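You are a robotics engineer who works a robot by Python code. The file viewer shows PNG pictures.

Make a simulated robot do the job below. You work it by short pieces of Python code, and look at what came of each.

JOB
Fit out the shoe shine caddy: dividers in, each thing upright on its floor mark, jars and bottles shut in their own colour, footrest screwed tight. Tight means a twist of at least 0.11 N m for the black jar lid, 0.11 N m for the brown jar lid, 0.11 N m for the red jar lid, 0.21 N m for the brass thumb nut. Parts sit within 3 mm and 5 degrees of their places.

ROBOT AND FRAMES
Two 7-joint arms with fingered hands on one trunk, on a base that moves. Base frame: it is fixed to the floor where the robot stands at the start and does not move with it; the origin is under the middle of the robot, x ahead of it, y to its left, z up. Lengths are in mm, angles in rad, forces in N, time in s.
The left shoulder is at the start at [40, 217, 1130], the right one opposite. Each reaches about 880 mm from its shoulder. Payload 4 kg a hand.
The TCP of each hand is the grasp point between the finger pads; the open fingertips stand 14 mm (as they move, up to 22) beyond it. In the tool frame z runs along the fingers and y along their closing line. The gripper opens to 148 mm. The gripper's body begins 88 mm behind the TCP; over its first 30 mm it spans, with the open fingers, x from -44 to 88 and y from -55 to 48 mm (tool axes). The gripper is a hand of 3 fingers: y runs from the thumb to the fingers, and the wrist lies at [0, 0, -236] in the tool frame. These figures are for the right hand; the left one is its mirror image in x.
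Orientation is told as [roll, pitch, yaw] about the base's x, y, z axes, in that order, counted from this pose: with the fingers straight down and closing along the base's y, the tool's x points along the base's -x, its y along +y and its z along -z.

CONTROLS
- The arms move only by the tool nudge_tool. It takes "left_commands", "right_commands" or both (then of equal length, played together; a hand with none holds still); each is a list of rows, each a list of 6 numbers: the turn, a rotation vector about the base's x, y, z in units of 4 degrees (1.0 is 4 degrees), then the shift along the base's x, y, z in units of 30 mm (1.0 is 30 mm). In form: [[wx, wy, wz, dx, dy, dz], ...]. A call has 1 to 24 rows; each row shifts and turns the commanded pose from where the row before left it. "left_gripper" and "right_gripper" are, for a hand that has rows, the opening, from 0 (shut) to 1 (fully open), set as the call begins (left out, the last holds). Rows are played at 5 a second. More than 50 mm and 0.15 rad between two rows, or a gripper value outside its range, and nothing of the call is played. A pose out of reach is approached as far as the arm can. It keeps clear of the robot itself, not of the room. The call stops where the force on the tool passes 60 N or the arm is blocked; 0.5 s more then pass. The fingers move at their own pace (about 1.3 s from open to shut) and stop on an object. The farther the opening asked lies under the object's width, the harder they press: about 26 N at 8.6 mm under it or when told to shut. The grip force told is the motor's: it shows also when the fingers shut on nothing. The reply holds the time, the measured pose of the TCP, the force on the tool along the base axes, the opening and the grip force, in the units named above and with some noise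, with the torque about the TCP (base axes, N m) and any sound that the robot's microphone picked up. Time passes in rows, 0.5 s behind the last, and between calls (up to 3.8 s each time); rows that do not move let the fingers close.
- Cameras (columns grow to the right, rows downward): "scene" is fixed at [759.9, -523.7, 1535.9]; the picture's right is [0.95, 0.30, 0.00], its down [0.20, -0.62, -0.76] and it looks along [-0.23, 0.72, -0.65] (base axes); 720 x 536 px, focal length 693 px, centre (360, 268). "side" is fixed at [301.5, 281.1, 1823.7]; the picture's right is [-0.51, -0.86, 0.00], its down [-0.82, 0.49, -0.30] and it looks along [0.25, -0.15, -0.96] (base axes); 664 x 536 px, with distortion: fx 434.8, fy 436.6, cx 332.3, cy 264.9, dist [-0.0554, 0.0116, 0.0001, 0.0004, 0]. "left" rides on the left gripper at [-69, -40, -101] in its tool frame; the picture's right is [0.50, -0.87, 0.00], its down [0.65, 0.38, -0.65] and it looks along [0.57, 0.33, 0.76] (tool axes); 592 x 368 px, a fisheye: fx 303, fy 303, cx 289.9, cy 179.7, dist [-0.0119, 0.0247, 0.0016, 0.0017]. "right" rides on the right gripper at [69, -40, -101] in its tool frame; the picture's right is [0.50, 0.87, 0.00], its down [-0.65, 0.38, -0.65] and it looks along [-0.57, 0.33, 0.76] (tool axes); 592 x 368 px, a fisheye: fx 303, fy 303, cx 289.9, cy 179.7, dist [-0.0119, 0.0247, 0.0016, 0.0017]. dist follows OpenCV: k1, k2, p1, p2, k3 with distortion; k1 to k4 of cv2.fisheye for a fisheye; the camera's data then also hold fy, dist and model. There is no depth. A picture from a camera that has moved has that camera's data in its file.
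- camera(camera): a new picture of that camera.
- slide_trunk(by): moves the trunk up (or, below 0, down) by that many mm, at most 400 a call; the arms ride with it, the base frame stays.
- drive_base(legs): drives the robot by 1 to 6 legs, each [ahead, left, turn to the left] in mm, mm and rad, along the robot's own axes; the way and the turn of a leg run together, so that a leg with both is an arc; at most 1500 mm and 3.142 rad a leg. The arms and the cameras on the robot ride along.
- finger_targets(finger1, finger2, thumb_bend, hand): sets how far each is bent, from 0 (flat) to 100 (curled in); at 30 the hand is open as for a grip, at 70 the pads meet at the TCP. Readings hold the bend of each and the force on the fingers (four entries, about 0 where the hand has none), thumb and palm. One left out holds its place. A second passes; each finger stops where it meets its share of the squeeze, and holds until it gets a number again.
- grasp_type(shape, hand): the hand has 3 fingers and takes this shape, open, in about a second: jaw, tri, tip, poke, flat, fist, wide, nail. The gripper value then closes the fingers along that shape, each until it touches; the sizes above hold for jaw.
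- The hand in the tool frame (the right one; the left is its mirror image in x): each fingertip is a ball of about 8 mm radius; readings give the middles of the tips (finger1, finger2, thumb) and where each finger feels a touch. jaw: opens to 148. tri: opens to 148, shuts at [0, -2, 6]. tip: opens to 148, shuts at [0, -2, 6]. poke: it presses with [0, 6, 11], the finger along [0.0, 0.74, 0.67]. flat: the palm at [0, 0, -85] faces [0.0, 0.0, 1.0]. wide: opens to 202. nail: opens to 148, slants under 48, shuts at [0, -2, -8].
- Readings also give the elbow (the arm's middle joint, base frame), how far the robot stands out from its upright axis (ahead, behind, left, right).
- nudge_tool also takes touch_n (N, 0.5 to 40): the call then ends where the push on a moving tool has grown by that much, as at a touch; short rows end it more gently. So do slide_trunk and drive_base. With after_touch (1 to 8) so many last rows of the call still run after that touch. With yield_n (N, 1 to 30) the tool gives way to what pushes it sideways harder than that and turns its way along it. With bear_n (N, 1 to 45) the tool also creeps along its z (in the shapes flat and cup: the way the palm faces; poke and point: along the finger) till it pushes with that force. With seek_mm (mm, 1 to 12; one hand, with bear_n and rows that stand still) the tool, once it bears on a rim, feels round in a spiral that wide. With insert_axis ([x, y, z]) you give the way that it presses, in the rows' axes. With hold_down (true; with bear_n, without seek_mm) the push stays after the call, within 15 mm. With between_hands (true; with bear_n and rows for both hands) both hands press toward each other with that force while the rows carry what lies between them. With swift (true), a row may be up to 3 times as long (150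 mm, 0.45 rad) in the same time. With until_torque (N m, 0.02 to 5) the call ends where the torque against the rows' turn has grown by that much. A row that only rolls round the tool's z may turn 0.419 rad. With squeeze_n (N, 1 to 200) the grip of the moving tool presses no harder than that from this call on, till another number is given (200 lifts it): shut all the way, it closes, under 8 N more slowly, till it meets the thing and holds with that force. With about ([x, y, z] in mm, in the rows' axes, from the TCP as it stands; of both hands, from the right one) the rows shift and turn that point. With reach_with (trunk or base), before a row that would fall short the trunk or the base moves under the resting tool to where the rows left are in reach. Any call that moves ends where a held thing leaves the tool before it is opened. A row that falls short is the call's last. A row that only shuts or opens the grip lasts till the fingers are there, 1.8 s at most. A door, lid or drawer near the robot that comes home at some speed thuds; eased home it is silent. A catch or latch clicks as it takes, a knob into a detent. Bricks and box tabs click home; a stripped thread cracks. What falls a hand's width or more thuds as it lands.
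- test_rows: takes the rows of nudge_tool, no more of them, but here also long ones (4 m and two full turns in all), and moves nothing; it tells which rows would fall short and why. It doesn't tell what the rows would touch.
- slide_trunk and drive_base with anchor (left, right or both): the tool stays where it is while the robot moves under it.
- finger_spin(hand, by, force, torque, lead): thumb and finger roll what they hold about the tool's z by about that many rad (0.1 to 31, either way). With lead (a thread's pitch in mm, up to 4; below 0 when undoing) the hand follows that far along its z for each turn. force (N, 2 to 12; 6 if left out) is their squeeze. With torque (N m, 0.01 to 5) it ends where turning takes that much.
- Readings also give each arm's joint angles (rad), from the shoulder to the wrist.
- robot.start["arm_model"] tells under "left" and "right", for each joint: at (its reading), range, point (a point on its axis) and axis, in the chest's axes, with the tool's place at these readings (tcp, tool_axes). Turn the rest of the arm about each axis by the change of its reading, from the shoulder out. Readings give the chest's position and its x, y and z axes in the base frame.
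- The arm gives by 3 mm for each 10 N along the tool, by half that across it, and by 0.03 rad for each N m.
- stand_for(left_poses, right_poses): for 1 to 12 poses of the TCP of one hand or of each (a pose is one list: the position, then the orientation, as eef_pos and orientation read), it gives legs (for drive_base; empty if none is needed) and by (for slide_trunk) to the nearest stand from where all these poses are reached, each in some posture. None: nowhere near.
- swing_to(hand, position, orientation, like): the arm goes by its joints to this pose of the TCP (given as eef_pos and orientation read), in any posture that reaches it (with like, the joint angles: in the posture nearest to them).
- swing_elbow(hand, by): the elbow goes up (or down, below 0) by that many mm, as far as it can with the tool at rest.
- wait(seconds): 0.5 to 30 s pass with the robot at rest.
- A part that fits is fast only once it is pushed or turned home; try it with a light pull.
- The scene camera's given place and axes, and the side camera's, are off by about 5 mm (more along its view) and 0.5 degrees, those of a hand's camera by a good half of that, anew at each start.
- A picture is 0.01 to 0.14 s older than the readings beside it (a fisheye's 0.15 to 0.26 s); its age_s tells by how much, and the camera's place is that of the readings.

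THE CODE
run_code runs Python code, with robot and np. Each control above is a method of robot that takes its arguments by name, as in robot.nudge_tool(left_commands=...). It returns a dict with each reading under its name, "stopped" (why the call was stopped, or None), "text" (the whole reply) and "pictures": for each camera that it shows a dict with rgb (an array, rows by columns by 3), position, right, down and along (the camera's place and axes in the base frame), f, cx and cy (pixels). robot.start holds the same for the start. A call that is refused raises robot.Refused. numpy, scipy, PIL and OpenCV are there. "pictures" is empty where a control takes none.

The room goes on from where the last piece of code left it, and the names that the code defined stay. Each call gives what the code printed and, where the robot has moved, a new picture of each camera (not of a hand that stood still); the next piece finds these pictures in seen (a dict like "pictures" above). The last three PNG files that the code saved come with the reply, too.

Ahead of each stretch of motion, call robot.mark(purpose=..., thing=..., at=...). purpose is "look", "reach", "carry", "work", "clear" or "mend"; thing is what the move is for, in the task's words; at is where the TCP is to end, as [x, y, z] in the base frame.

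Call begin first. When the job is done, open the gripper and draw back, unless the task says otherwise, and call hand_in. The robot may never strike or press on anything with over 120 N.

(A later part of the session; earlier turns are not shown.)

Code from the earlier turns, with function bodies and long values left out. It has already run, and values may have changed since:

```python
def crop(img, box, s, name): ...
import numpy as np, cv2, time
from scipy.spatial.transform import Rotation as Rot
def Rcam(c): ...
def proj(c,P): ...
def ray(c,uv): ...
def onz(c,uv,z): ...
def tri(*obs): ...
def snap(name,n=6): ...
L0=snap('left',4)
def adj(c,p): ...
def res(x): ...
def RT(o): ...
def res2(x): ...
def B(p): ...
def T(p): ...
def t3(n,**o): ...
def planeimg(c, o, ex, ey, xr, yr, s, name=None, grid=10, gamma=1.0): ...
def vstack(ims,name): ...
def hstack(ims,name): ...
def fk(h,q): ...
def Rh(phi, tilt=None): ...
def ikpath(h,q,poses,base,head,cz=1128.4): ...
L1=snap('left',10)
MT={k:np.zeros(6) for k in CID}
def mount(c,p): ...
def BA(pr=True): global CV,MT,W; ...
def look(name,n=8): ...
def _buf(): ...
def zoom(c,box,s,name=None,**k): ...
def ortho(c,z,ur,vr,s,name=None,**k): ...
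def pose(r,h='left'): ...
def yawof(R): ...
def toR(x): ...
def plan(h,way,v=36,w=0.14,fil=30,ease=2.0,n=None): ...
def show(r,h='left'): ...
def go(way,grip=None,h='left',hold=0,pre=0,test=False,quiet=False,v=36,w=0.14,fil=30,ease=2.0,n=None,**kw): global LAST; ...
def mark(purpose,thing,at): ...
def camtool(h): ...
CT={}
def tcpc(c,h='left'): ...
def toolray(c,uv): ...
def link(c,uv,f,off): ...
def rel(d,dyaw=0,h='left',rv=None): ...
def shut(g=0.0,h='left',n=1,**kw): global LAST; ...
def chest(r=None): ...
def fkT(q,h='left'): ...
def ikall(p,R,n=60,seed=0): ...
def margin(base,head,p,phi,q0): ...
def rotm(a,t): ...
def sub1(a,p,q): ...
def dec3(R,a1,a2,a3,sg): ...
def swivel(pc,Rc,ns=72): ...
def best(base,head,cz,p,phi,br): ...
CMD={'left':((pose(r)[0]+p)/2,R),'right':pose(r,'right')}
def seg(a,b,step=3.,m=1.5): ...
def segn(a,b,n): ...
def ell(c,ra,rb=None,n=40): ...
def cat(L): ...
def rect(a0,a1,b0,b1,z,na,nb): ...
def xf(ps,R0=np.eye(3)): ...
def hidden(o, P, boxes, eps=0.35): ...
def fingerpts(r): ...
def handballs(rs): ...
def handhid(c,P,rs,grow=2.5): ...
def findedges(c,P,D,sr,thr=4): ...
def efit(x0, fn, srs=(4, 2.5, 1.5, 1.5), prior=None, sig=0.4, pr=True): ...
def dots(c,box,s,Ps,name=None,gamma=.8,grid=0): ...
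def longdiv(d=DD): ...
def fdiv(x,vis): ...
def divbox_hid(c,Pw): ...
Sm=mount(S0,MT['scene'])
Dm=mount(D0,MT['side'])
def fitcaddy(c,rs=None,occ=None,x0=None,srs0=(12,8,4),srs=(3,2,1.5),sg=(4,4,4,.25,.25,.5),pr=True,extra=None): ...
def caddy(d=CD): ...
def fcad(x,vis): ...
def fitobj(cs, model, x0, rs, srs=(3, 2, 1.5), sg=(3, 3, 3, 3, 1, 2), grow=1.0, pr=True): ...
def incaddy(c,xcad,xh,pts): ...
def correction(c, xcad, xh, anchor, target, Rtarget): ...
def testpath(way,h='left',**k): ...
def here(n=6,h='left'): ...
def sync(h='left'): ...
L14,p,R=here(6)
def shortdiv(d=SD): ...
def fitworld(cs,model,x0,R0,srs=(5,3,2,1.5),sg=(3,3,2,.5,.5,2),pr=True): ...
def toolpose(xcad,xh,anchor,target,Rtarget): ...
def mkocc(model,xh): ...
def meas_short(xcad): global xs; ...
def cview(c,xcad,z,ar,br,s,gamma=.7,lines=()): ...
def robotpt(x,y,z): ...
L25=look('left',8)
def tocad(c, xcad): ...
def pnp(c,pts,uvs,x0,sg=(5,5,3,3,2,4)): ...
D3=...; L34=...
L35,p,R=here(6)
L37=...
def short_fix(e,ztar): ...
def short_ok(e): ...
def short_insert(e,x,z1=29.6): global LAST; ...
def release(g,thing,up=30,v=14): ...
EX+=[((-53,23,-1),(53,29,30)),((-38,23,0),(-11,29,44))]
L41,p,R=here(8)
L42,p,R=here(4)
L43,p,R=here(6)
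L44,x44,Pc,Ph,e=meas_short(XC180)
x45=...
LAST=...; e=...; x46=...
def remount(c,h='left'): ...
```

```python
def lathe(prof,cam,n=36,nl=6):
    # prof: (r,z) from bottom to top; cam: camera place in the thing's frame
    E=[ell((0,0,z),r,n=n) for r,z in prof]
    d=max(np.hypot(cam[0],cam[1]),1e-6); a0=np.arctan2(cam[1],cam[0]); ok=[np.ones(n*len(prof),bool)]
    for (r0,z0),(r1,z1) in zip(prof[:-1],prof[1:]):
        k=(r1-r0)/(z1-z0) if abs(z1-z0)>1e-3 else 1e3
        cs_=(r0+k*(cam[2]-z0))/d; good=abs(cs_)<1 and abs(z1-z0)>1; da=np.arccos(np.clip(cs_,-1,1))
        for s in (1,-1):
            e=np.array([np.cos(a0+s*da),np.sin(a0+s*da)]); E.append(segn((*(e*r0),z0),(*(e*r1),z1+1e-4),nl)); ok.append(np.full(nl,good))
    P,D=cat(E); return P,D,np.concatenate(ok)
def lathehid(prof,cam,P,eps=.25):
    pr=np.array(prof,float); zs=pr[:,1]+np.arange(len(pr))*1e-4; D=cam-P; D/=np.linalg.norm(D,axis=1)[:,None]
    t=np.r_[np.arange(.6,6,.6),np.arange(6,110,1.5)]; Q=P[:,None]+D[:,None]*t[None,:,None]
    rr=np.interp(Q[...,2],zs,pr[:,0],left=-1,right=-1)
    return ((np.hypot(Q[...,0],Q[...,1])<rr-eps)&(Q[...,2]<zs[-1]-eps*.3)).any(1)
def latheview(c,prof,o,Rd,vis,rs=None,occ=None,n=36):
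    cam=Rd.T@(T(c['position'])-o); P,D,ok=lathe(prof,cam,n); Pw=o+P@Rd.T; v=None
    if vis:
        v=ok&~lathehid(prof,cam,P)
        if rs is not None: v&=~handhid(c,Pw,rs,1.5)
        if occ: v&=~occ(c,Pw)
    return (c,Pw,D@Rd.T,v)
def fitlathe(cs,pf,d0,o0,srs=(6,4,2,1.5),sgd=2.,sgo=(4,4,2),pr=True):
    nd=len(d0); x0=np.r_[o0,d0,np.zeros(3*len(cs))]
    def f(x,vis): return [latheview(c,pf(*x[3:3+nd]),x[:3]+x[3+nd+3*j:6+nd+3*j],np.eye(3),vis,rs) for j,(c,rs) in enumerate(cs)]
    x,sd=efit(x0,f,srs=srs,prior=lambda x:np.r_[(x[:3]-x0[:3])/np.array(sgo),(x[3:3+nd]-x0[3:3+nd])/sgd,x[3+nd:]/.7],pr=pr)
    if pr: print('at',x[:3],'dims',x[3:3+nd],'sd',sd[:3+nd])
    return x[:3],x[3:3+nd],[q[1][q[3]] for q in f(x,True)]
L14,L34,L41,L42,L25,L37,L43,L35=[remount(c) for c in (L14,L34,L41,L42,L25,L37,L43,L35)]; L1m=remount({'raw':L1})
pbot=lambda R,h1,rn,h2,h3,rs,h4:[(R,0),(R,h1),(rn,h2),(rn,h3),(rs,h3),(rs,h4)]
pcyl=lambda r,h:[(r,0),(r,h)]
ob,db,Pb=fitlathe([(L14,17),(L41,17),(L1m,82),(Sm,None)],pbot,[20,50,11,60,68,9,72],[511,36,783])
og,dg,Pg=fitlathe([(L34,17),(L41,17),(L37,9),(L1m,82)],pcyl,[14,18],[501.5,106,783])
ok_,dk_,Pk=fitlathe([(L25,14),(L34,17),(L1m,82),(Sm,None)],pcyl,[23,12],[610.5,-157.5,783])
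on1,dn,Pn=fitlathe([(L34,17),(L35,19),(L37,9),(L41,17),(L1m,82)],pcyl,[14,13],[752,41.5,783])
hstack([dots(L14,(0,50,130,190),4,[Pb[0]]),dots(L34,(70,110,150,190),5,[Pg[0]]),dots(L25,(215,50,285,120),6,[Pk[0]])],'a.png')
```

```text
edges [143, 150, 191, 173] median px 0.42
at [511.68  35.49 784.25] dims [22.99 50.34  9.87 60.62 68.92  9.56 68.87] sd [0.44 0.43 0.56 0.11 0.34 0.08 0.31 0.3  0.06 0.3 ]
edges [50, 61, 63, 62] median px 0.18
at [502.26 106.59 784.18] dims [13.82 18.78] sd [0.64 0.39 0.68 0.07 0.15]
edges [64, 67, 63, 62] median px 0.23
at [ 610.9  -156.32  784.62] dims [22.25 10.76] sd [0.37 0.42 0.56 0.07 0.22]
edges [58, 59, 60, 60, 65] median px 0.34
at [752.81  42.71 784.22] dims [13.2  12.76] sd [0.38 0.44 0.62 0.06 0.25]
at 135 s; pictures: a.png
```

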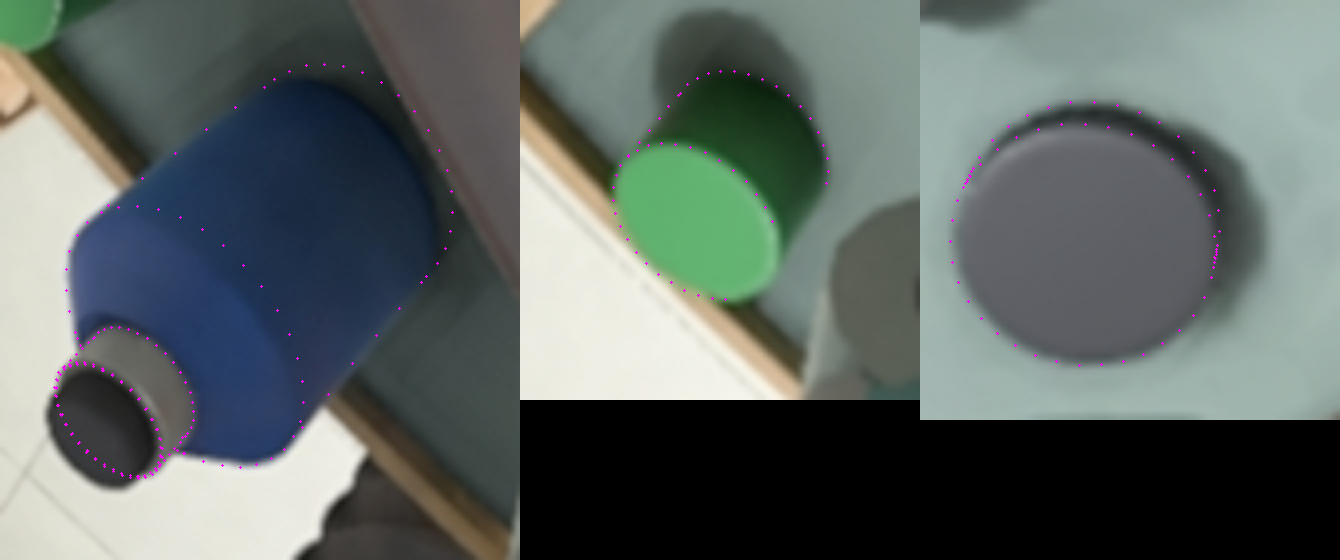

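```python
NR=48
def ring(s):
    if len(s)==2: s=(s[0],s[0],s[1])
    if len(s)==3:
        t=np.linspace(0,2*np.pi,NR,endpoint=False); return np.stack([s[0]*np.cos(t),s[1]*np.sin(t),np.full(NR,s[2])],1)
    a,b,c,z=s; out=[]
    for q,(sx,sy) in enumerate([(1,1),(-1,1),(-1,-1),(1,-1)]):
        t=q*np.pi/2+np.linspace(0,np.pi/2,5); arc=np.stack([sx*(a-c)+c*np.cos(t),sy*(b-c)+c*np.sin(t)],1); out.append(arc)
        sx2,sy2=[(-1,1),(-1,-1),(1,-1),(1,1)][q]; nx=np.array([sx2*(a-c)+c*np.cos(t[-1]),sy2*(b-c)+c*np.sin(t[-1])])
        out.append(arc[-1]+(nx-arc[-1])*np.linspace(0,1,9)[1:-1,None])
    return np.c_[np.concatenate(out),np.full(NR,z)]
def loft(solids,cam,nl=5):
    E=[];ok=[]
    for sol in solids:
        Rg=[ring(s) for s in sol['r']]
        for i,g in enumerate(Rg):
            if i in sol.get('skip',()): continue
            d=np.roll(g,-1,0)-np.roll(g,1,0); E.append((g,d/np.linalg.norm(d,axis=1)[:,None])); ok.append(np.ones(NR,bool))
        for g0,g1 in zip(Rg[:-1],Rg[1:]):
            if abs(g1[0,2]-g0[0,2])<1e-6: continue
            tg=np.roll(g0+g1,-1,0)-np.roll(g0+g1,1,0); nn=np.cross(tg,g1-g0); nn/=np.linalg.norm(nn,axis=1)[:,None]; sv=((cam-(g0+g1)/2)*nn).sum(1); s2=np.roll(sv,-1)
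            for sgn in (1,-1):
                k=np.where((sgn*sv>0)&(sgn*s2<=0))[0]; good=len(k)>0; k=k[0] if good else 0; w=sv[k]/(sv[k]-s2[k]) if good else 0; k2=(k+1)%NR
                E.append(segn(g0[k]*(1-w)+g0[k2]*w,g1[k]*(1-w)+g1[k2]*w,nl)); ok.append(np.full(nl,good))
    P,D=cat(E); return P,D,np.concatenate(ok)
def loftin(solids,Q,eps=.3):
    ins=np.zeros(Q.shape[:-1],bool); th=np.arctan2(Q[...,1],Q[...,0]); rr=np.hypot(Q[...,0],Q[...,1]); z=Q[...,2]
    for sol in solids:
        Rg=[ring(s) for s in sol['r']]; rad=[np.interp(th,np.arctan2(g[:,1],g[:,0]),np.hypot(g[:,0],g[:,1]),period=2*np.pi) for g in Rg]
        for i in range(len(Rg)-1):
            z0,z1=Rg[i][0,2],Rg[i+1][0,2]
            if z1-z0<1e-6: continue
            w=(z-z0)/(z1-z0); ins|=(w>=0)&(z<z1+(-eps*.3 if i==len(Rg)-2 else 0))&(rr<rad[i]*(1-w)+rad[i+1]*w-eps)
    return ins
def lofthid(solids,cam,P,eps=.3,far=110):
    D=cam-P; D=D/np.linalg.norm(D,axis=1)[:,None]; t=np.r_[np.arange(.7,6,.7),np.arange(6,far,1.5)]
    return loftin(solids,P[:,None]+D[:,None]*t[None,:,None],eps).any(1)
def loftview(c,solids,o,Rd,vis,rs=None,occ=None):
    cam=Rd.T@(T(c['position'])-o); P,D,ok=loft(solids,cam); Pw=o+P@Rd.T; v=None
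    if vis:
        v=ok&~lofthid(solids,cam,P)
        if rs is not None: v&=~handhid(c,Pw,rs,1.5)
        if occ: v&=~occ(c,Pw)
    return (c,Pw,D@Rd.T,v)
def Rz(a): return Rot.from_euler('z',a,degrees=True).as_matrix()
def fitloft(cs,pf,d0,o0,srs=(5,3,2,1.5),sgd=1.5,sgo=(4,4,1,10),pr=True,occ=None,sv=.7):
    nd=len(d0); x0=np.r_[o0,d0,np.zeros(3*len(cs))]
    def f(x,vis): return [loftview(c,pf(*x[4:4+nd]),x[:3]+x[4+nd+3*j:7+nd+3*j],Rz(x[3]),vis,rs,occ) for j,(c,rs) in enumerate(cs)]
    x,sd=efit(x0,f,srs=srs,prior=lambda x:np.r_[(x[:4]-x0[:4])/np.array(sgo),(x[4:4+nd]-x0[4:4+nd])/sgd,x[4+nd:]/sv],pr=pr)
    if pr: print('at',x[:4],'dims',x[4:4+nd],'sd',sd[:4+nd])
    return x[:4],x[4:4+nd],[q[1][q[3]] for q in f(x,True)]
mbot=lambda a,b,h1,a2,b2,h2,rn,h3,rs,h4:[{'r':[(a,b,0),(a,b,h1),(a2,b2,h2)]},{'r':[(rn,h2),(rn,h3)]},{'r':[(rs,h3),(rs,h4)]}]
mjar=lambda a,c,e,h1,rn,h2,ri:[{'r':[(a-e,a-e,c-e*.7,0),(a,a,c,e),(a,a,c,h1-e),(a-e,a-e,c-e*.7,h1)],'skip':(1,2,3)},{'r':[(rn,h1),(rn,h2),(ri,h2)]}]
mcyl=lambda r,h:[{'r':[(r,0),(r,h)]}]
ob,db,Pb=fitloft([(L14,17),(L41,17),(L1m,82),(Sm,None),(Dm,None)],mbot,[18,23,50,10.5,12,60.5,10,68,8.5,72],[511.5,36,784,0])
oj,dj,Pj=fitloft([(L25,14),(L14,17),(L1m,82),(Sm,None),(Dm,None)],mjar,[22.5,5,2,42,19,52,16.5],[534.5,-143,784,12])
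hstack([dots(L14,(0,50,130,190),4,[Pb[0]]),dots(L25,(160,0,250,70),6,[Pj[0]]),dots(Sm,(320,330,375,395),7,[Pj[3]])],'a.png')
```

```text
edges [226, 218, 250, 248, 253] median px 0.32
at [511.36  36.39 784.37  -0.36] dims [18.89 23.64 49.94 10.09 10.21 59.85  9.99 67.99  8.79 72.09] sd [0.36 0.36 0.45 1.09 0.11 0.11 0.2  0.14 0.1  0.19 0.07 0.2  0.06 0.21]
edges [118, 125, 137, 136, 137] median px 0.20
at [ 534.92 -142.43  783.81    9.59] dims [23.15  7.09  4.27 42.52 18.68 51.05 18.71] sd [0.34 0.35 0.76 1.04 0.32 1.16 0.38 0.78 0.05 0.77 0.06]
at 135 s; pictures: a.png
```

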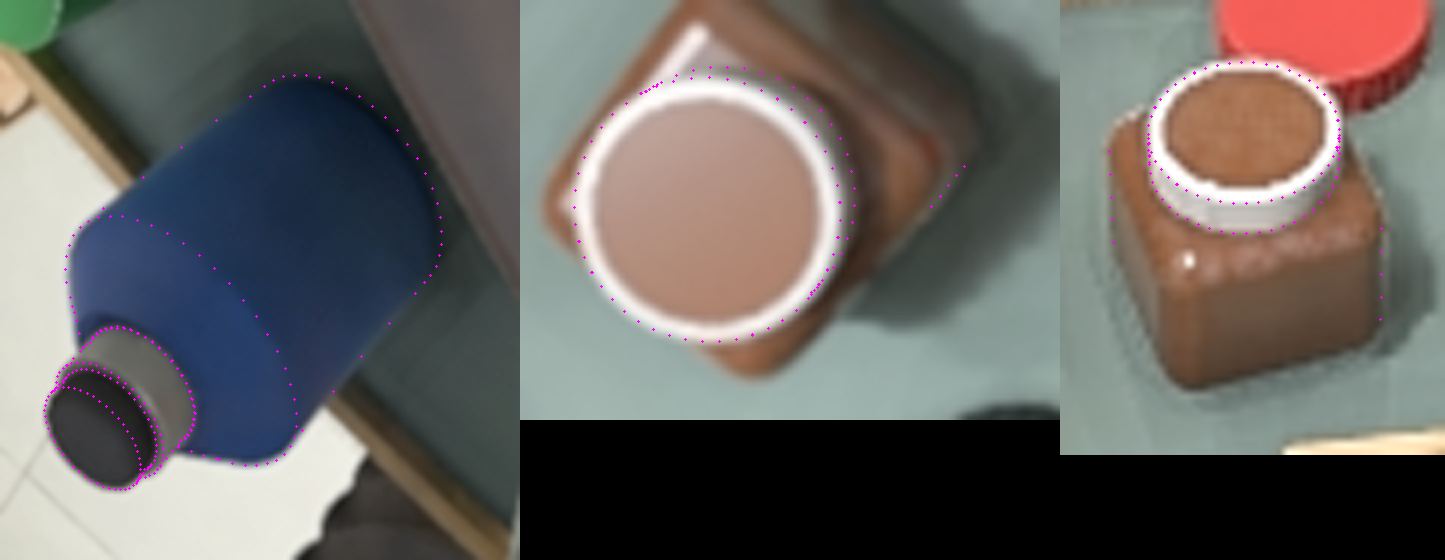

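```python
from scipy.spatial import ConvexHull
_loft,_loftin=loft,loftin
def boxsil(bx,cam,n=9):
    a,b,z0,z1,c=bx; C=np.array([(sx*(a-c),sy*(b-c),z) for sx in (1,-1) for sy in (1,-1) for z in (z0+c,z1-c)]); m=C.mean(0)
    w=m-cam; w/=np.linalg.norm(w); e1=np.cross(w,[0.01,0.02,1]); e1/=np.linalg.norm(e1); e2=np.cross(w,e1); q=C-cam
    hv=set(); v=ConvexHull(np.stack([q@e1,q@e2],1)/(q@w)[:,None]).vertices
    for i in range(len(v)): hv.add(frozenset((int(v[i]),int(v[(i+1)%len(v)]))))
    E=[];ok=[]
    for i in range(8):
        for j in range(i+1,8):
            if bin(i^j).count('1')!=1: continue
            nn=np.cross(C[i]-cam,C[j]-cam); nn/=np.linalg.norm(nn)
            if nn@((C[i]+C[j])/2-m)<0: nn=-nn
            E.append(segn(C[i]+c*nn,C[j]+c*nn,n)); ok.append(np.full(n,frozenset((i,j)) in hv))
    P,D=cat(E); return P,D,np.concatenate(ok)
def loft(solids,cam,nl=5):
    parts=[boxsil(s['box'],cam) for s in solids if 'box' in s]; rs=[s for s in solids if 'r' in s]
    if rs: parts.append(_loft(rs,cam,nl))
    return tuple(np.concatenate([p[i] for p in parts]) for i in range(3))
def loftin(solids,Q,eps=.3):
    ins=_loftin([s for s in solids if 'r' in s],Q,eps)
    for s in solids:
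        if 'box' in s:
            a,b,z0,z1,c=s['box']; d=np.maximum(np.abs(Q-[0,0,(z0+z1)/2])-[a-c,b-c,(z1-z0)/2-c],0); ins|=np.linalg.norm(d,axis=-1)<c-eps-.2
    return ins
mjar=lambda a,c,h1,rn,h2,ri:[{'box':(a,a,0,h1,c)},{'r':[(rn,h1),(rn,h2),(ri,h2)]}]
oj,dj,Pj=fitloft([(L25,14),(L14,17),(L1m,82),(Sm,None),(Dm,None)],mjar,[23,4.5,42.5,18.7,51.5,16],[534.9,-142.5,784,11],srs=(2.5,2,1.5,1.2))
orj,dj2,Pr=fitloft([(L41,17),(L43,9),(L25,14),(L1m,82),(Sm,None)],mjar,list(dj),[785,108,784,43],srs=(3,2,1.5,1.2))
okj,dj3,Pk=fitloft([(L34,17),(L37,9),(remount({'raw':L0}),82),(Sm,None),(Dm,None)],mjar,list(dj),[522.5,181,784,-12],srs=(3,2,1.5,1.2),sgd=.3)
ogb,_,Pg=fitloft([(L42,17),(L41,17),(L43,9),(Sm,None),(mount(D3['raw'],MT['side']),None)],mbot,list(db),[593.5,186,784.3,0],sgd=.15,sgo=(3,3,1,30))
vstack([dots(L25,(160,0,250,70),6,[Pj[0]]),dots(L41,(470,40,580,150),5,[Pr[0]])],'t1.png'); vstack([dots(L37,(0,0,130,120),4,[Pk[1]]),dots(L42,(160,160,280,280),4,[Pg[0]])],'t2.png')
hstack(['t1.png','t2.png'],'a.png')
```

```text
edges [142, 128, 152, 163, 132] median px 0.20
at [ 534.68 -142.47  783.98   11.59] dims [23.17  7.38 42.3  18.86 51.11 15.84] sd [0.34 0.35 0.52 0.45 0.15 0.55 0.34 0.05 0.31 0.05]
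edges [172, 174, 140, 150, 160] median px 0.16
at [784.82 109.33 784.37  42.09] dims [23.57  8.75 42.07 18.82 50.92 15.82] sd [0.36 0.38 0.49 0.26 0.11 0.59 0.32 0.05 0.31 0.05]
edges [126, 158, 145, 155, 150] median px 0.22
at [522.8  180.21 784.13 -13.07] dims [22.6   7.4  42.27 19.07 50.99 15.98] sd [0.36 0.35 0.5  0.29 0.08 0.29 0.21 0.05 0.21 0.05]
edges [132, 31, 28, 248, 177] median px 0.34
at [594.15 184.7  784.19  37.52] dims [19.28 23.85 50.   10.14 10.12 59.8  10.09 67.85  8.69 72.33] sd [0.34 0.36 0.44 1.24 0.12 0.09 0.12 0.1  0.08 0.1  0.05 0.09 0.06 0.11]
at 135 s; pictures: t1.png, t2.png, a.png
```

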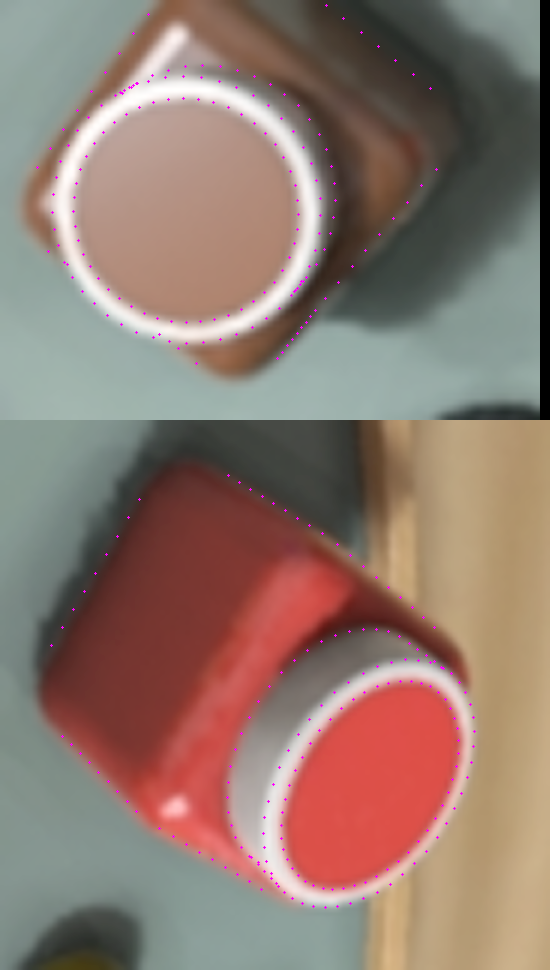

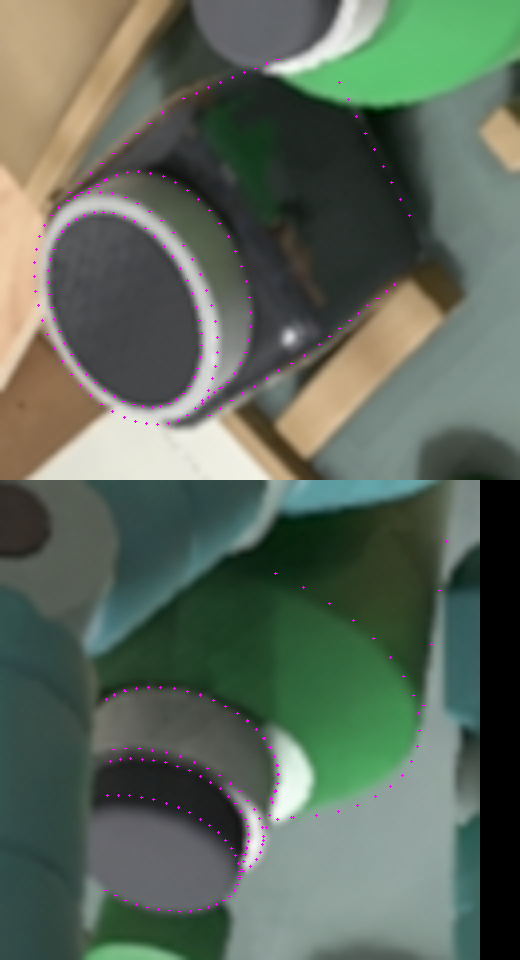

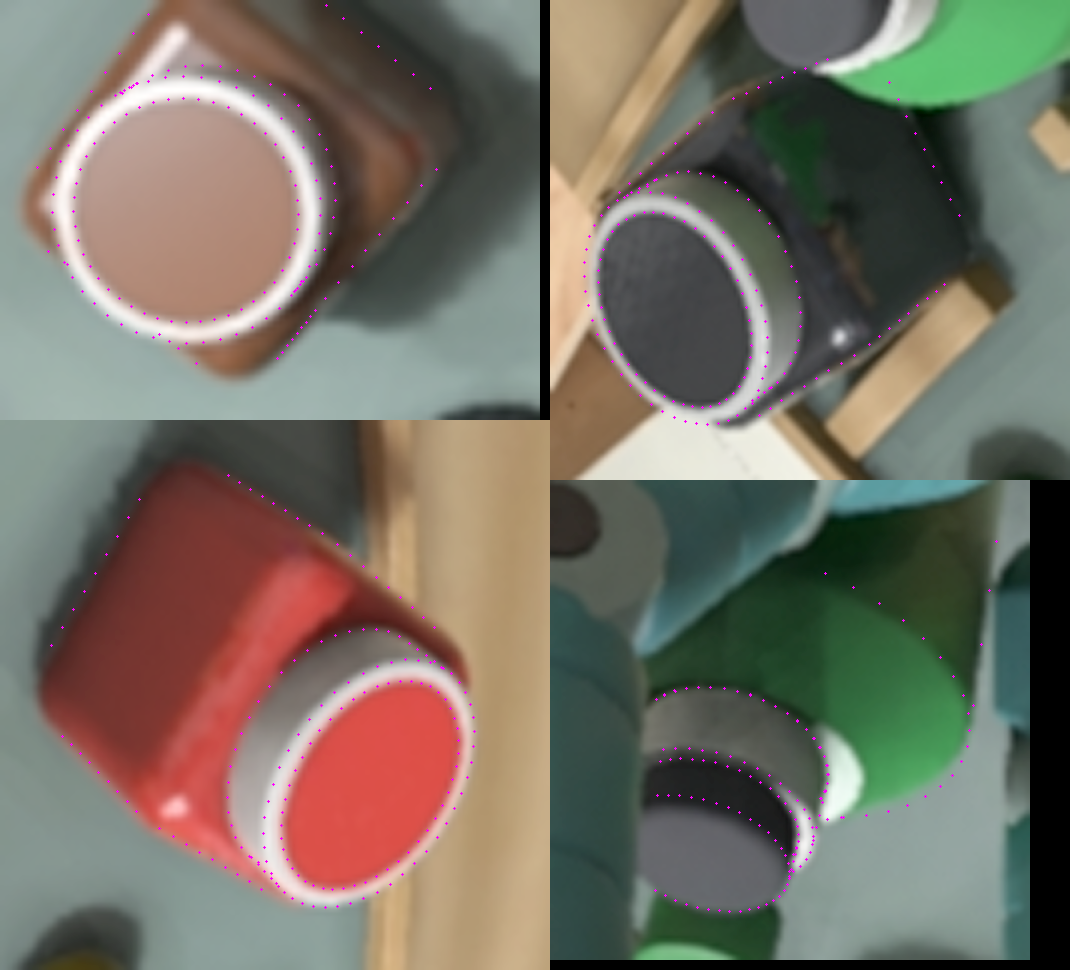

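```python
import inspect
print(db,dj)
S=look('scene',6); D=look('side',6); c=look('left',4)
from PIL import Image
Image.fromarray(S['rgb'].astype(np.uint8)).resize((1440,1072),Image.LANCZOS).save('s.png')
Image.fromarray(D['rgb'].astype(np.uint8)).resize((1328,1072),Image.LANCZOS).save('d.png')
Image.fromarray(c['rgb'].astype(np.uint8)).resize((1184,736),Image.LANCZOS).save('l.png')
```

```text
[18.89 23.64 49.94 10.09 10.21 59.85  9.99 67.99  8.79 72.09] [23.17  7.38 42.3  18.86 51.11 15.84]
at 135 s; pictures: s.png, d.png, l.png
```

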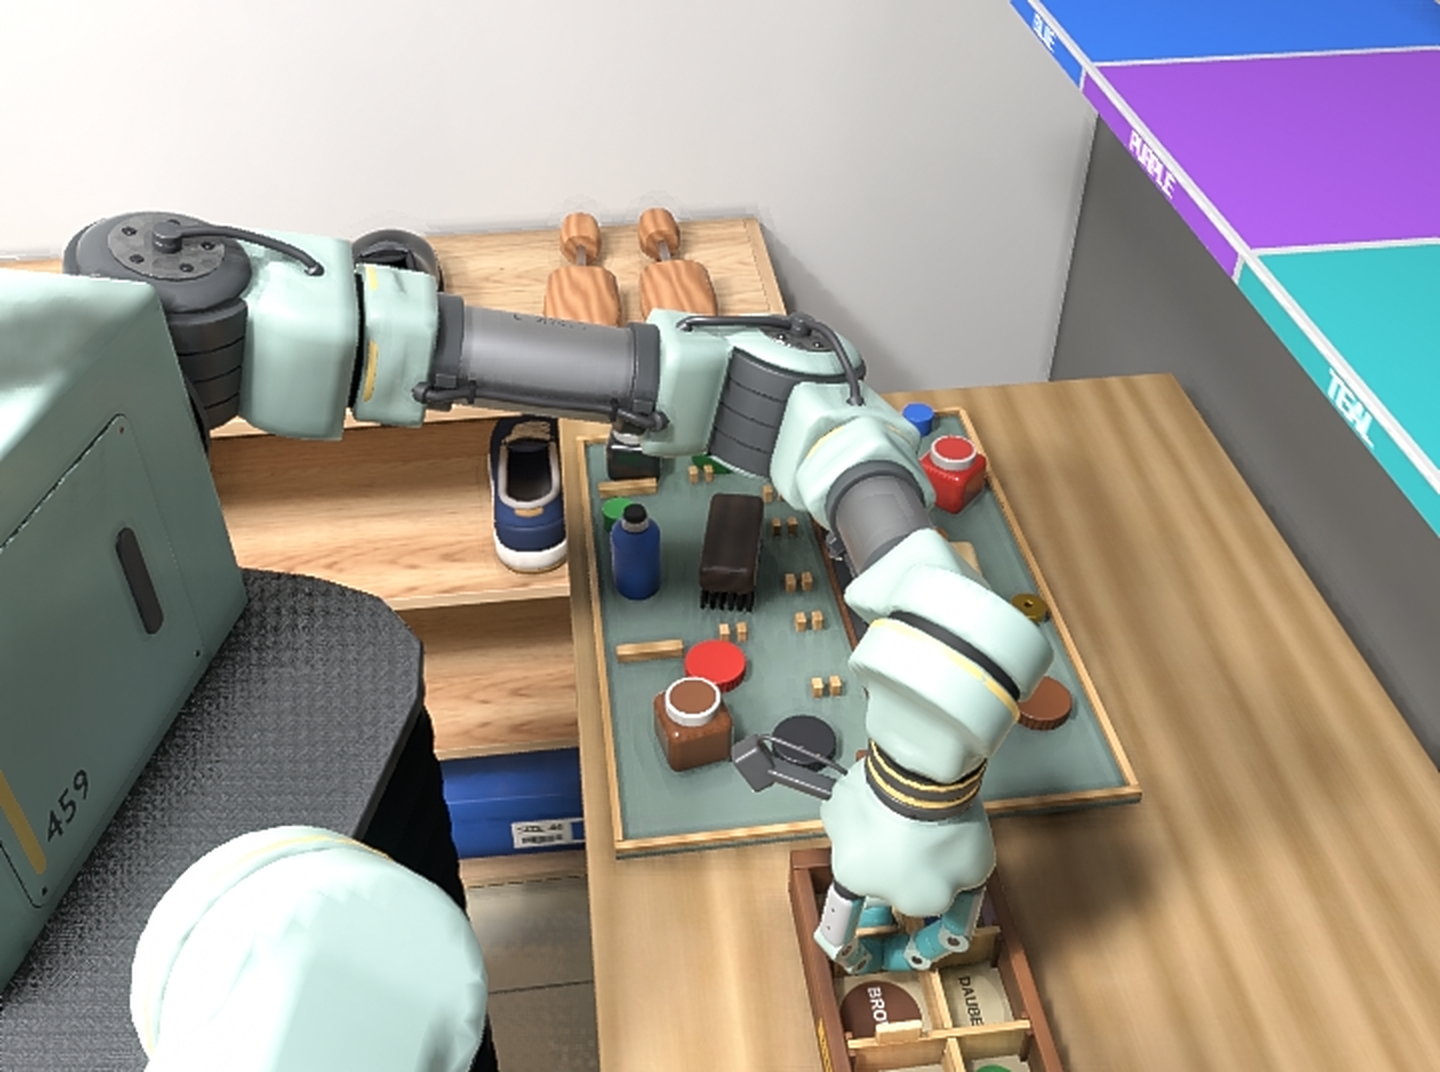

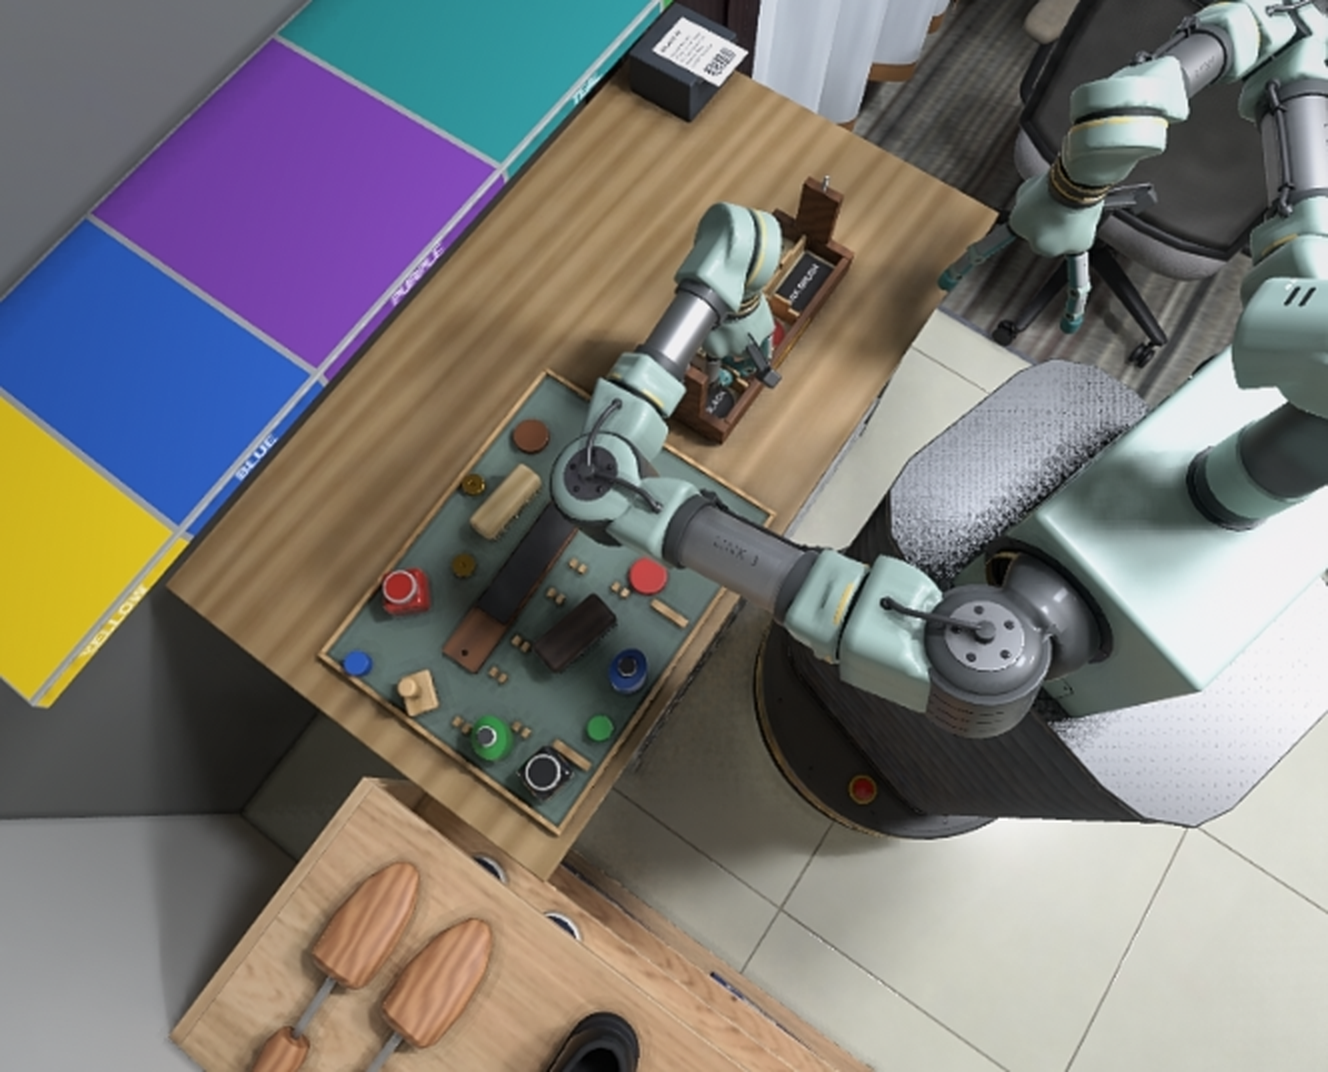

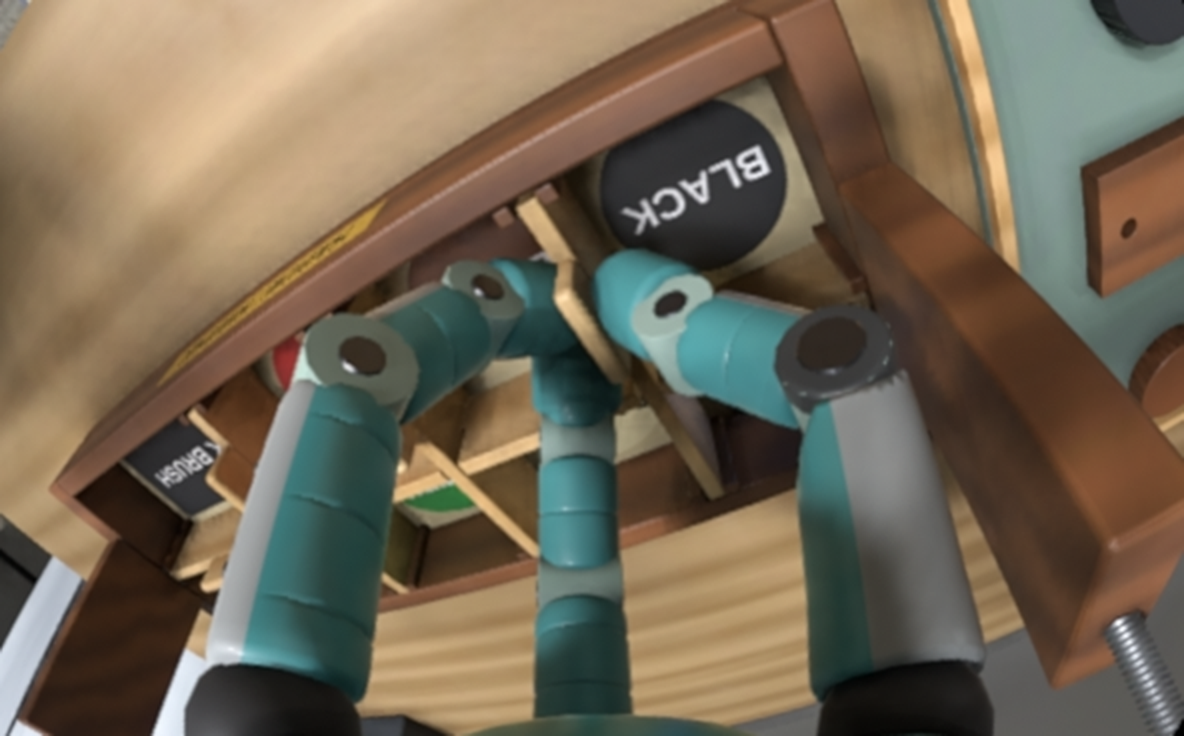

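```python
mark('clear','cross divider',[621,-350,870])
r=shut(0.135,n=1)
print(r['left_finger forces'], r['left_touch'])
c,p,R=here(3)
Image.fromarray(c['rgb']).resize((1184,736),Image.LANCZOS).save('l.png')
```

```text
t 136.1 left uvz [ 620.14 -346.33  831.9 ] yaw 179.79 tilt [-3.72  1.16] F [-0.85  0.07  1.2 ] M [0.01 0.   0.  ] open 21.8 grip 0.1 STOP: None
   ff [0.0, 0.0, 0.0, 0.0, 0.1, 0.0] tips [[-13.6, 9.5, 5.5], [14.8, 8.9, 4.7], [0.6, -17.7, 4.6]] q [1.267, 0.433, -1.321, 1.735, -2.529, 2.176, 2.365] elbow [ 596.  -73. 1035.]
    ["left joints allow a turn about the tool's z of: [5.76, -0.873]"]
Traceback (most recent call last):
  File "code86", line 3, in <module>
    print(r['left_finger forces'], r['left_touch'])
                                   ~^^^^^^^^^^^^^^
KeyError: 'left_touch'
at 136 s; pictures: scene, left, side
```

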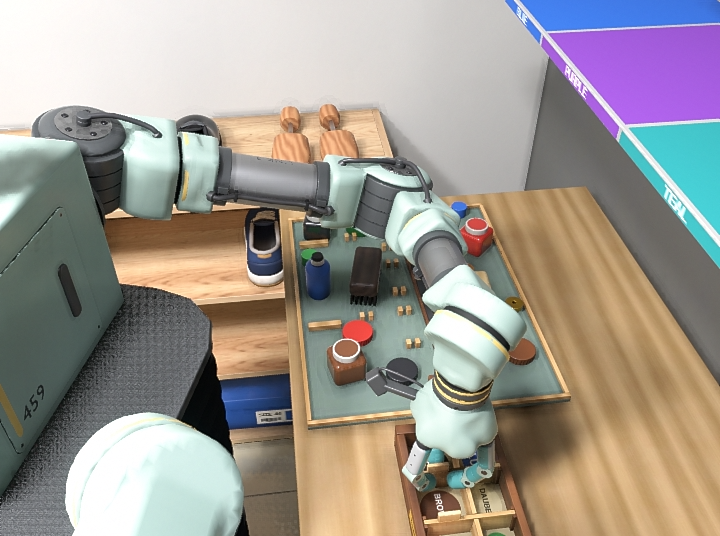

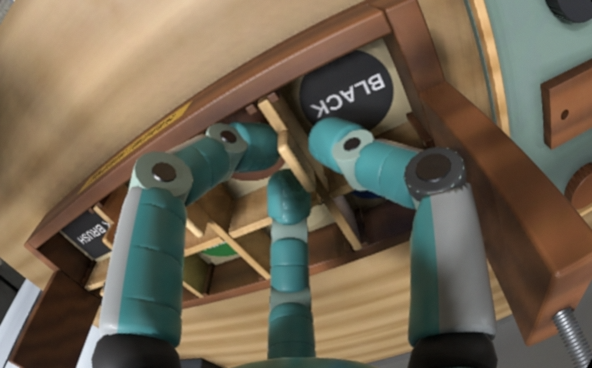

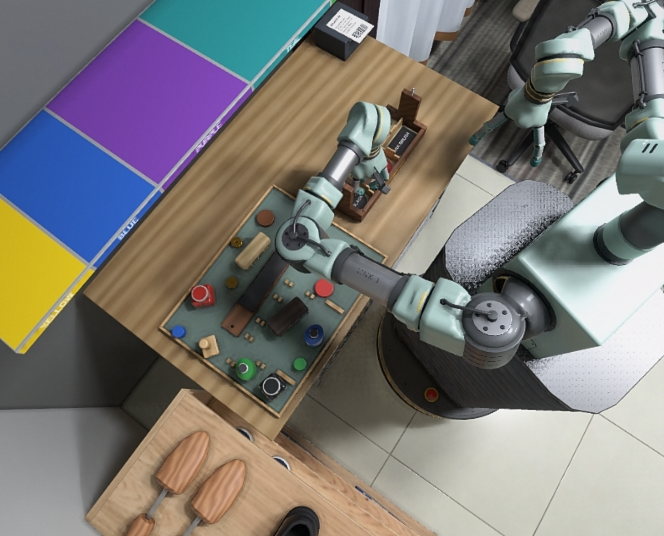

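```python
EX+=[((-53,84,-1),(53,90,30)),((-38,84,0),(-11,90,44))]
sync()
p0=CMD['left'][0]
way=[(np.array([620,-352,900]),None),([615,-350,985],Rh(172)),([580,-200,985],Rh(145)),([505,104,925],Rh(88)),([502.3,106.6,845],Rh(85))]
testpath(way)
go([rel((0,-0.5,22))],v=12,ease=1,quiet=True)
print(LAST['left_finger forces'],LAST['stopped'])
mark('reach','green cap',[502.3,106.6,845])
go(way,hold=2,grip=None)
c,p,R=here(6)
Image.fromarray(c['rgb']).resize((1184,736),Image.LANCZOS).save('l.png')
```

```text
6 every row is in reach
[0.0, 0.0, 0.0, 0.1, 0.1, 0.0] None
t 142.7 left uvz [505.62 106.82 845.4 ] yaw 85.07 tilt [-0.19 -0.16] F [-0.1   0.27  0.1 ] M [-0.01  0.03  0.  ] open 22.1 grip 0.1 STOP: None
   ff [0.1, 0.0, 0.0, 0.1, 0.0, 0.0] tips [[-15.0, 9.4, 4.3], [14.8, 8.9, 4.7], [0.6, -17.7, 4.6]] q [1.442, 1.857, -1.648, 2.285, -2.178, 1.669, 0.147] elbow [ 282.  270. 1135.]
    ["left joints allow a turn about the tool's z of: [3.316, -3.491]"]
cam tcp [506.   106.56 844.87] yaw 84.91 tilt [-0.12 -0.07]
at 143 s; pictures: scene, left, side, l.png
```

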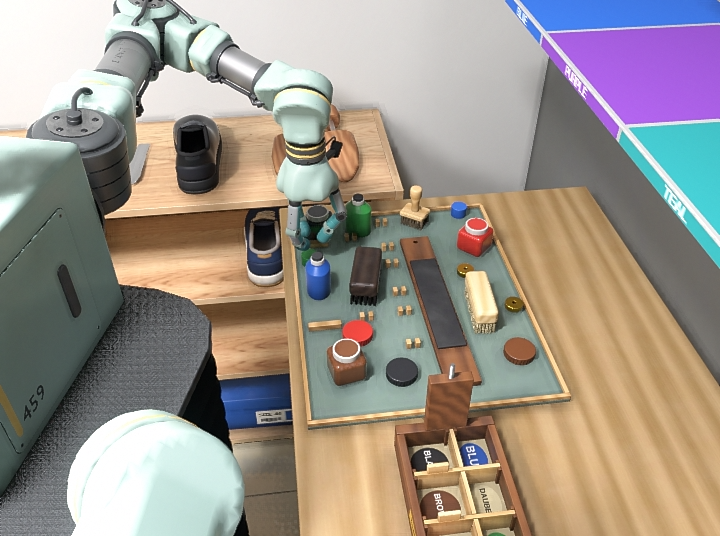

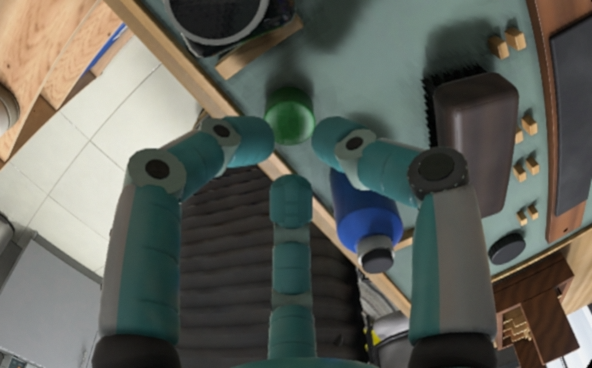

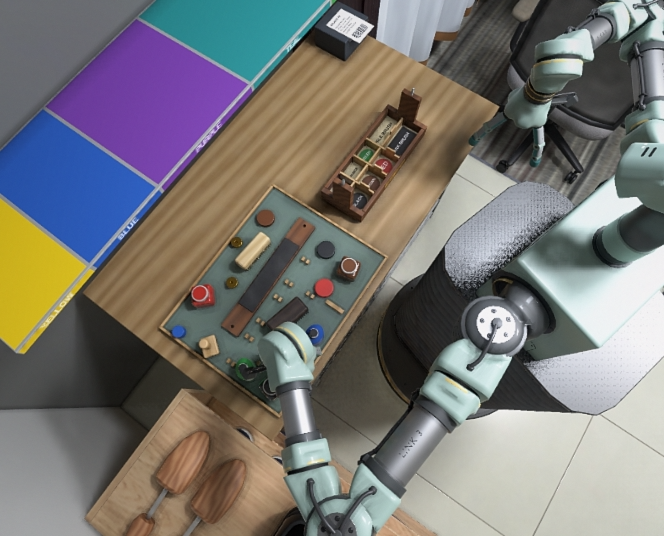

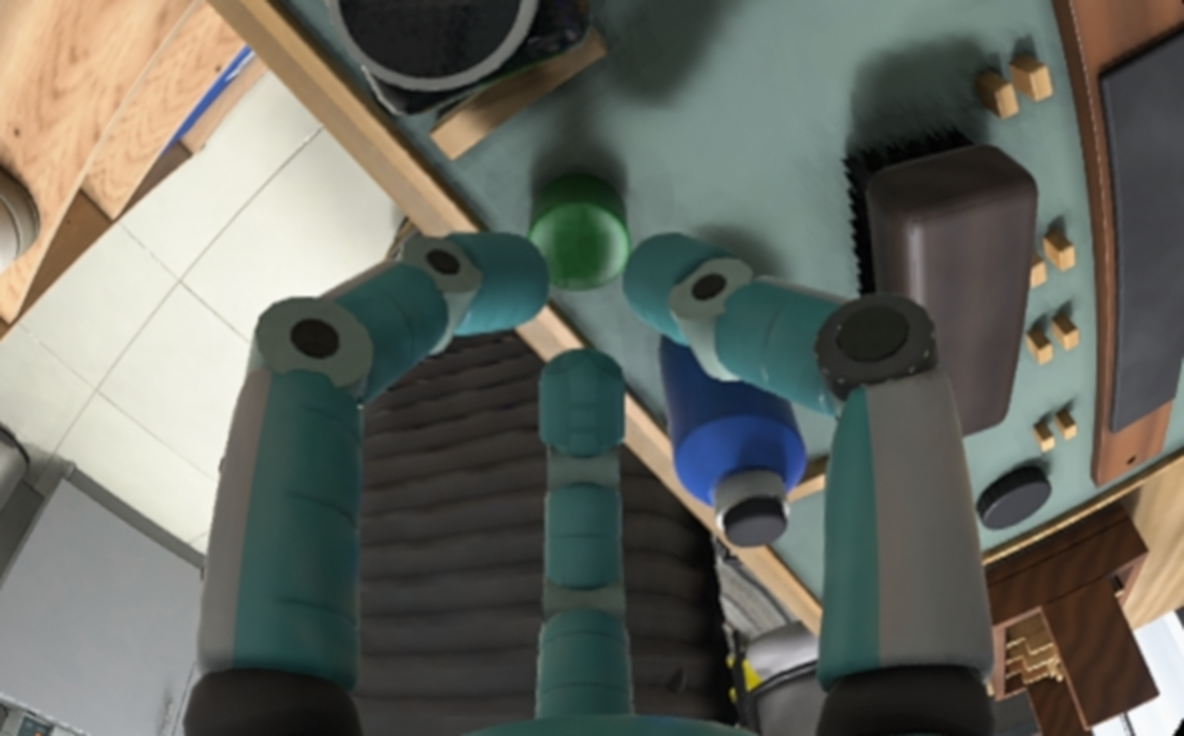

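```python
o,d_,Ps=fitloft([(c,18.0)],mcyl,[13.8,18.8],[502.3,106.6,784.2,0],sgd=0.7,sgo=(4,4,0.5,1))
dots(c,(240,60,340,170),8,Ps,'l.png')
print(CMD['left'][0])
```

```text
edges [63] median px 0.28
at [504.16 106.99 784.24  -0.04] dims [13.53 19.78] sd [0.74 0.79 0.5  1.   0.11 0.33]
[502.3 106.6 845. ]
at 143 s; pictures: l.png
```

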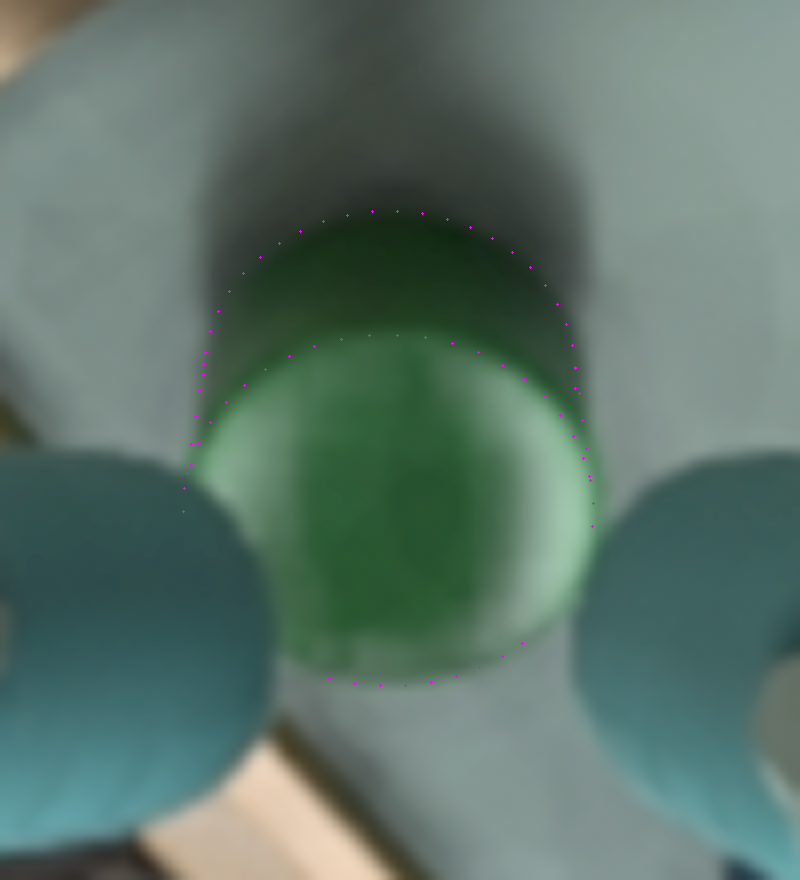

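```python
sync()
mark('reach','green cap',[504,106.8,802])
go([([504,106.8,802],Rh(85))],grip=0.30,v=14,hold=1)
r=shut(0.0,n=2)
c,p,R=here(6)
zoom(c,(190,70,390,240),5,'l.png')
```

```text
t 144.2 left uvz [500.53 106.55 802.5 ] yaw 85.07 tilt [-0.19 -0.16] F [ 1.17 -0.1   2.8 ] M [-0.07 -0.    0.02] open 46.3 grip 0.1 STOP: None
   ff [0.0, 2.1, 0.0, 0.0, 0.0, 0.0] tips [[-25.7, 15.3, 5.7], [25.7, 13.7, 5.0], [0.3, -29.9, 4.4]] q [1.401, 1.831, -1.778, 2.264, -2.21, 1.492, 0.244] elbow [ 289.  267. 1133.]
    ["left joints allow a turn about the tool's z of: [3.316, -3.316]", 'left_touch: [-, [28.0, 20.9, 9.9], -]']
t 145.7 left uvz [499.41 106.52 802.  ] yaw 85.07 tilt [-0.19 -0.16] F [ 0.59 -0.39 -0.1 ] M [ 0.   -0.02  0.01] open 23.3 grip 18.3 STOP: None
   ff [16.5, 17.4, 0.1, 0.0, 16.6, 0.0] tips [[-16.0, 8.9, 5.0], [17.0, 9.4, 5.8], [-0.8, -17.6, 4.8]] q [1.4, 1.831, -1.782, 2.264, -2.213, 1.487, 0.246] elbow [ 289.  267. 1133.]
    ["left joints allow a turn about the tool's z of: [3.316, -3.316]", 'left_touch: [[-12.0, 6.7, 5.0], [13.1, 6.5, 5.7], [1.6, -13.1, 5.5]]']
cam tcp [500.06 105.64 802.53] yaw 85.01 tilt [-0.01 -0.2 ]
at 146 s; pictures: scene, left, side, l.png
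```

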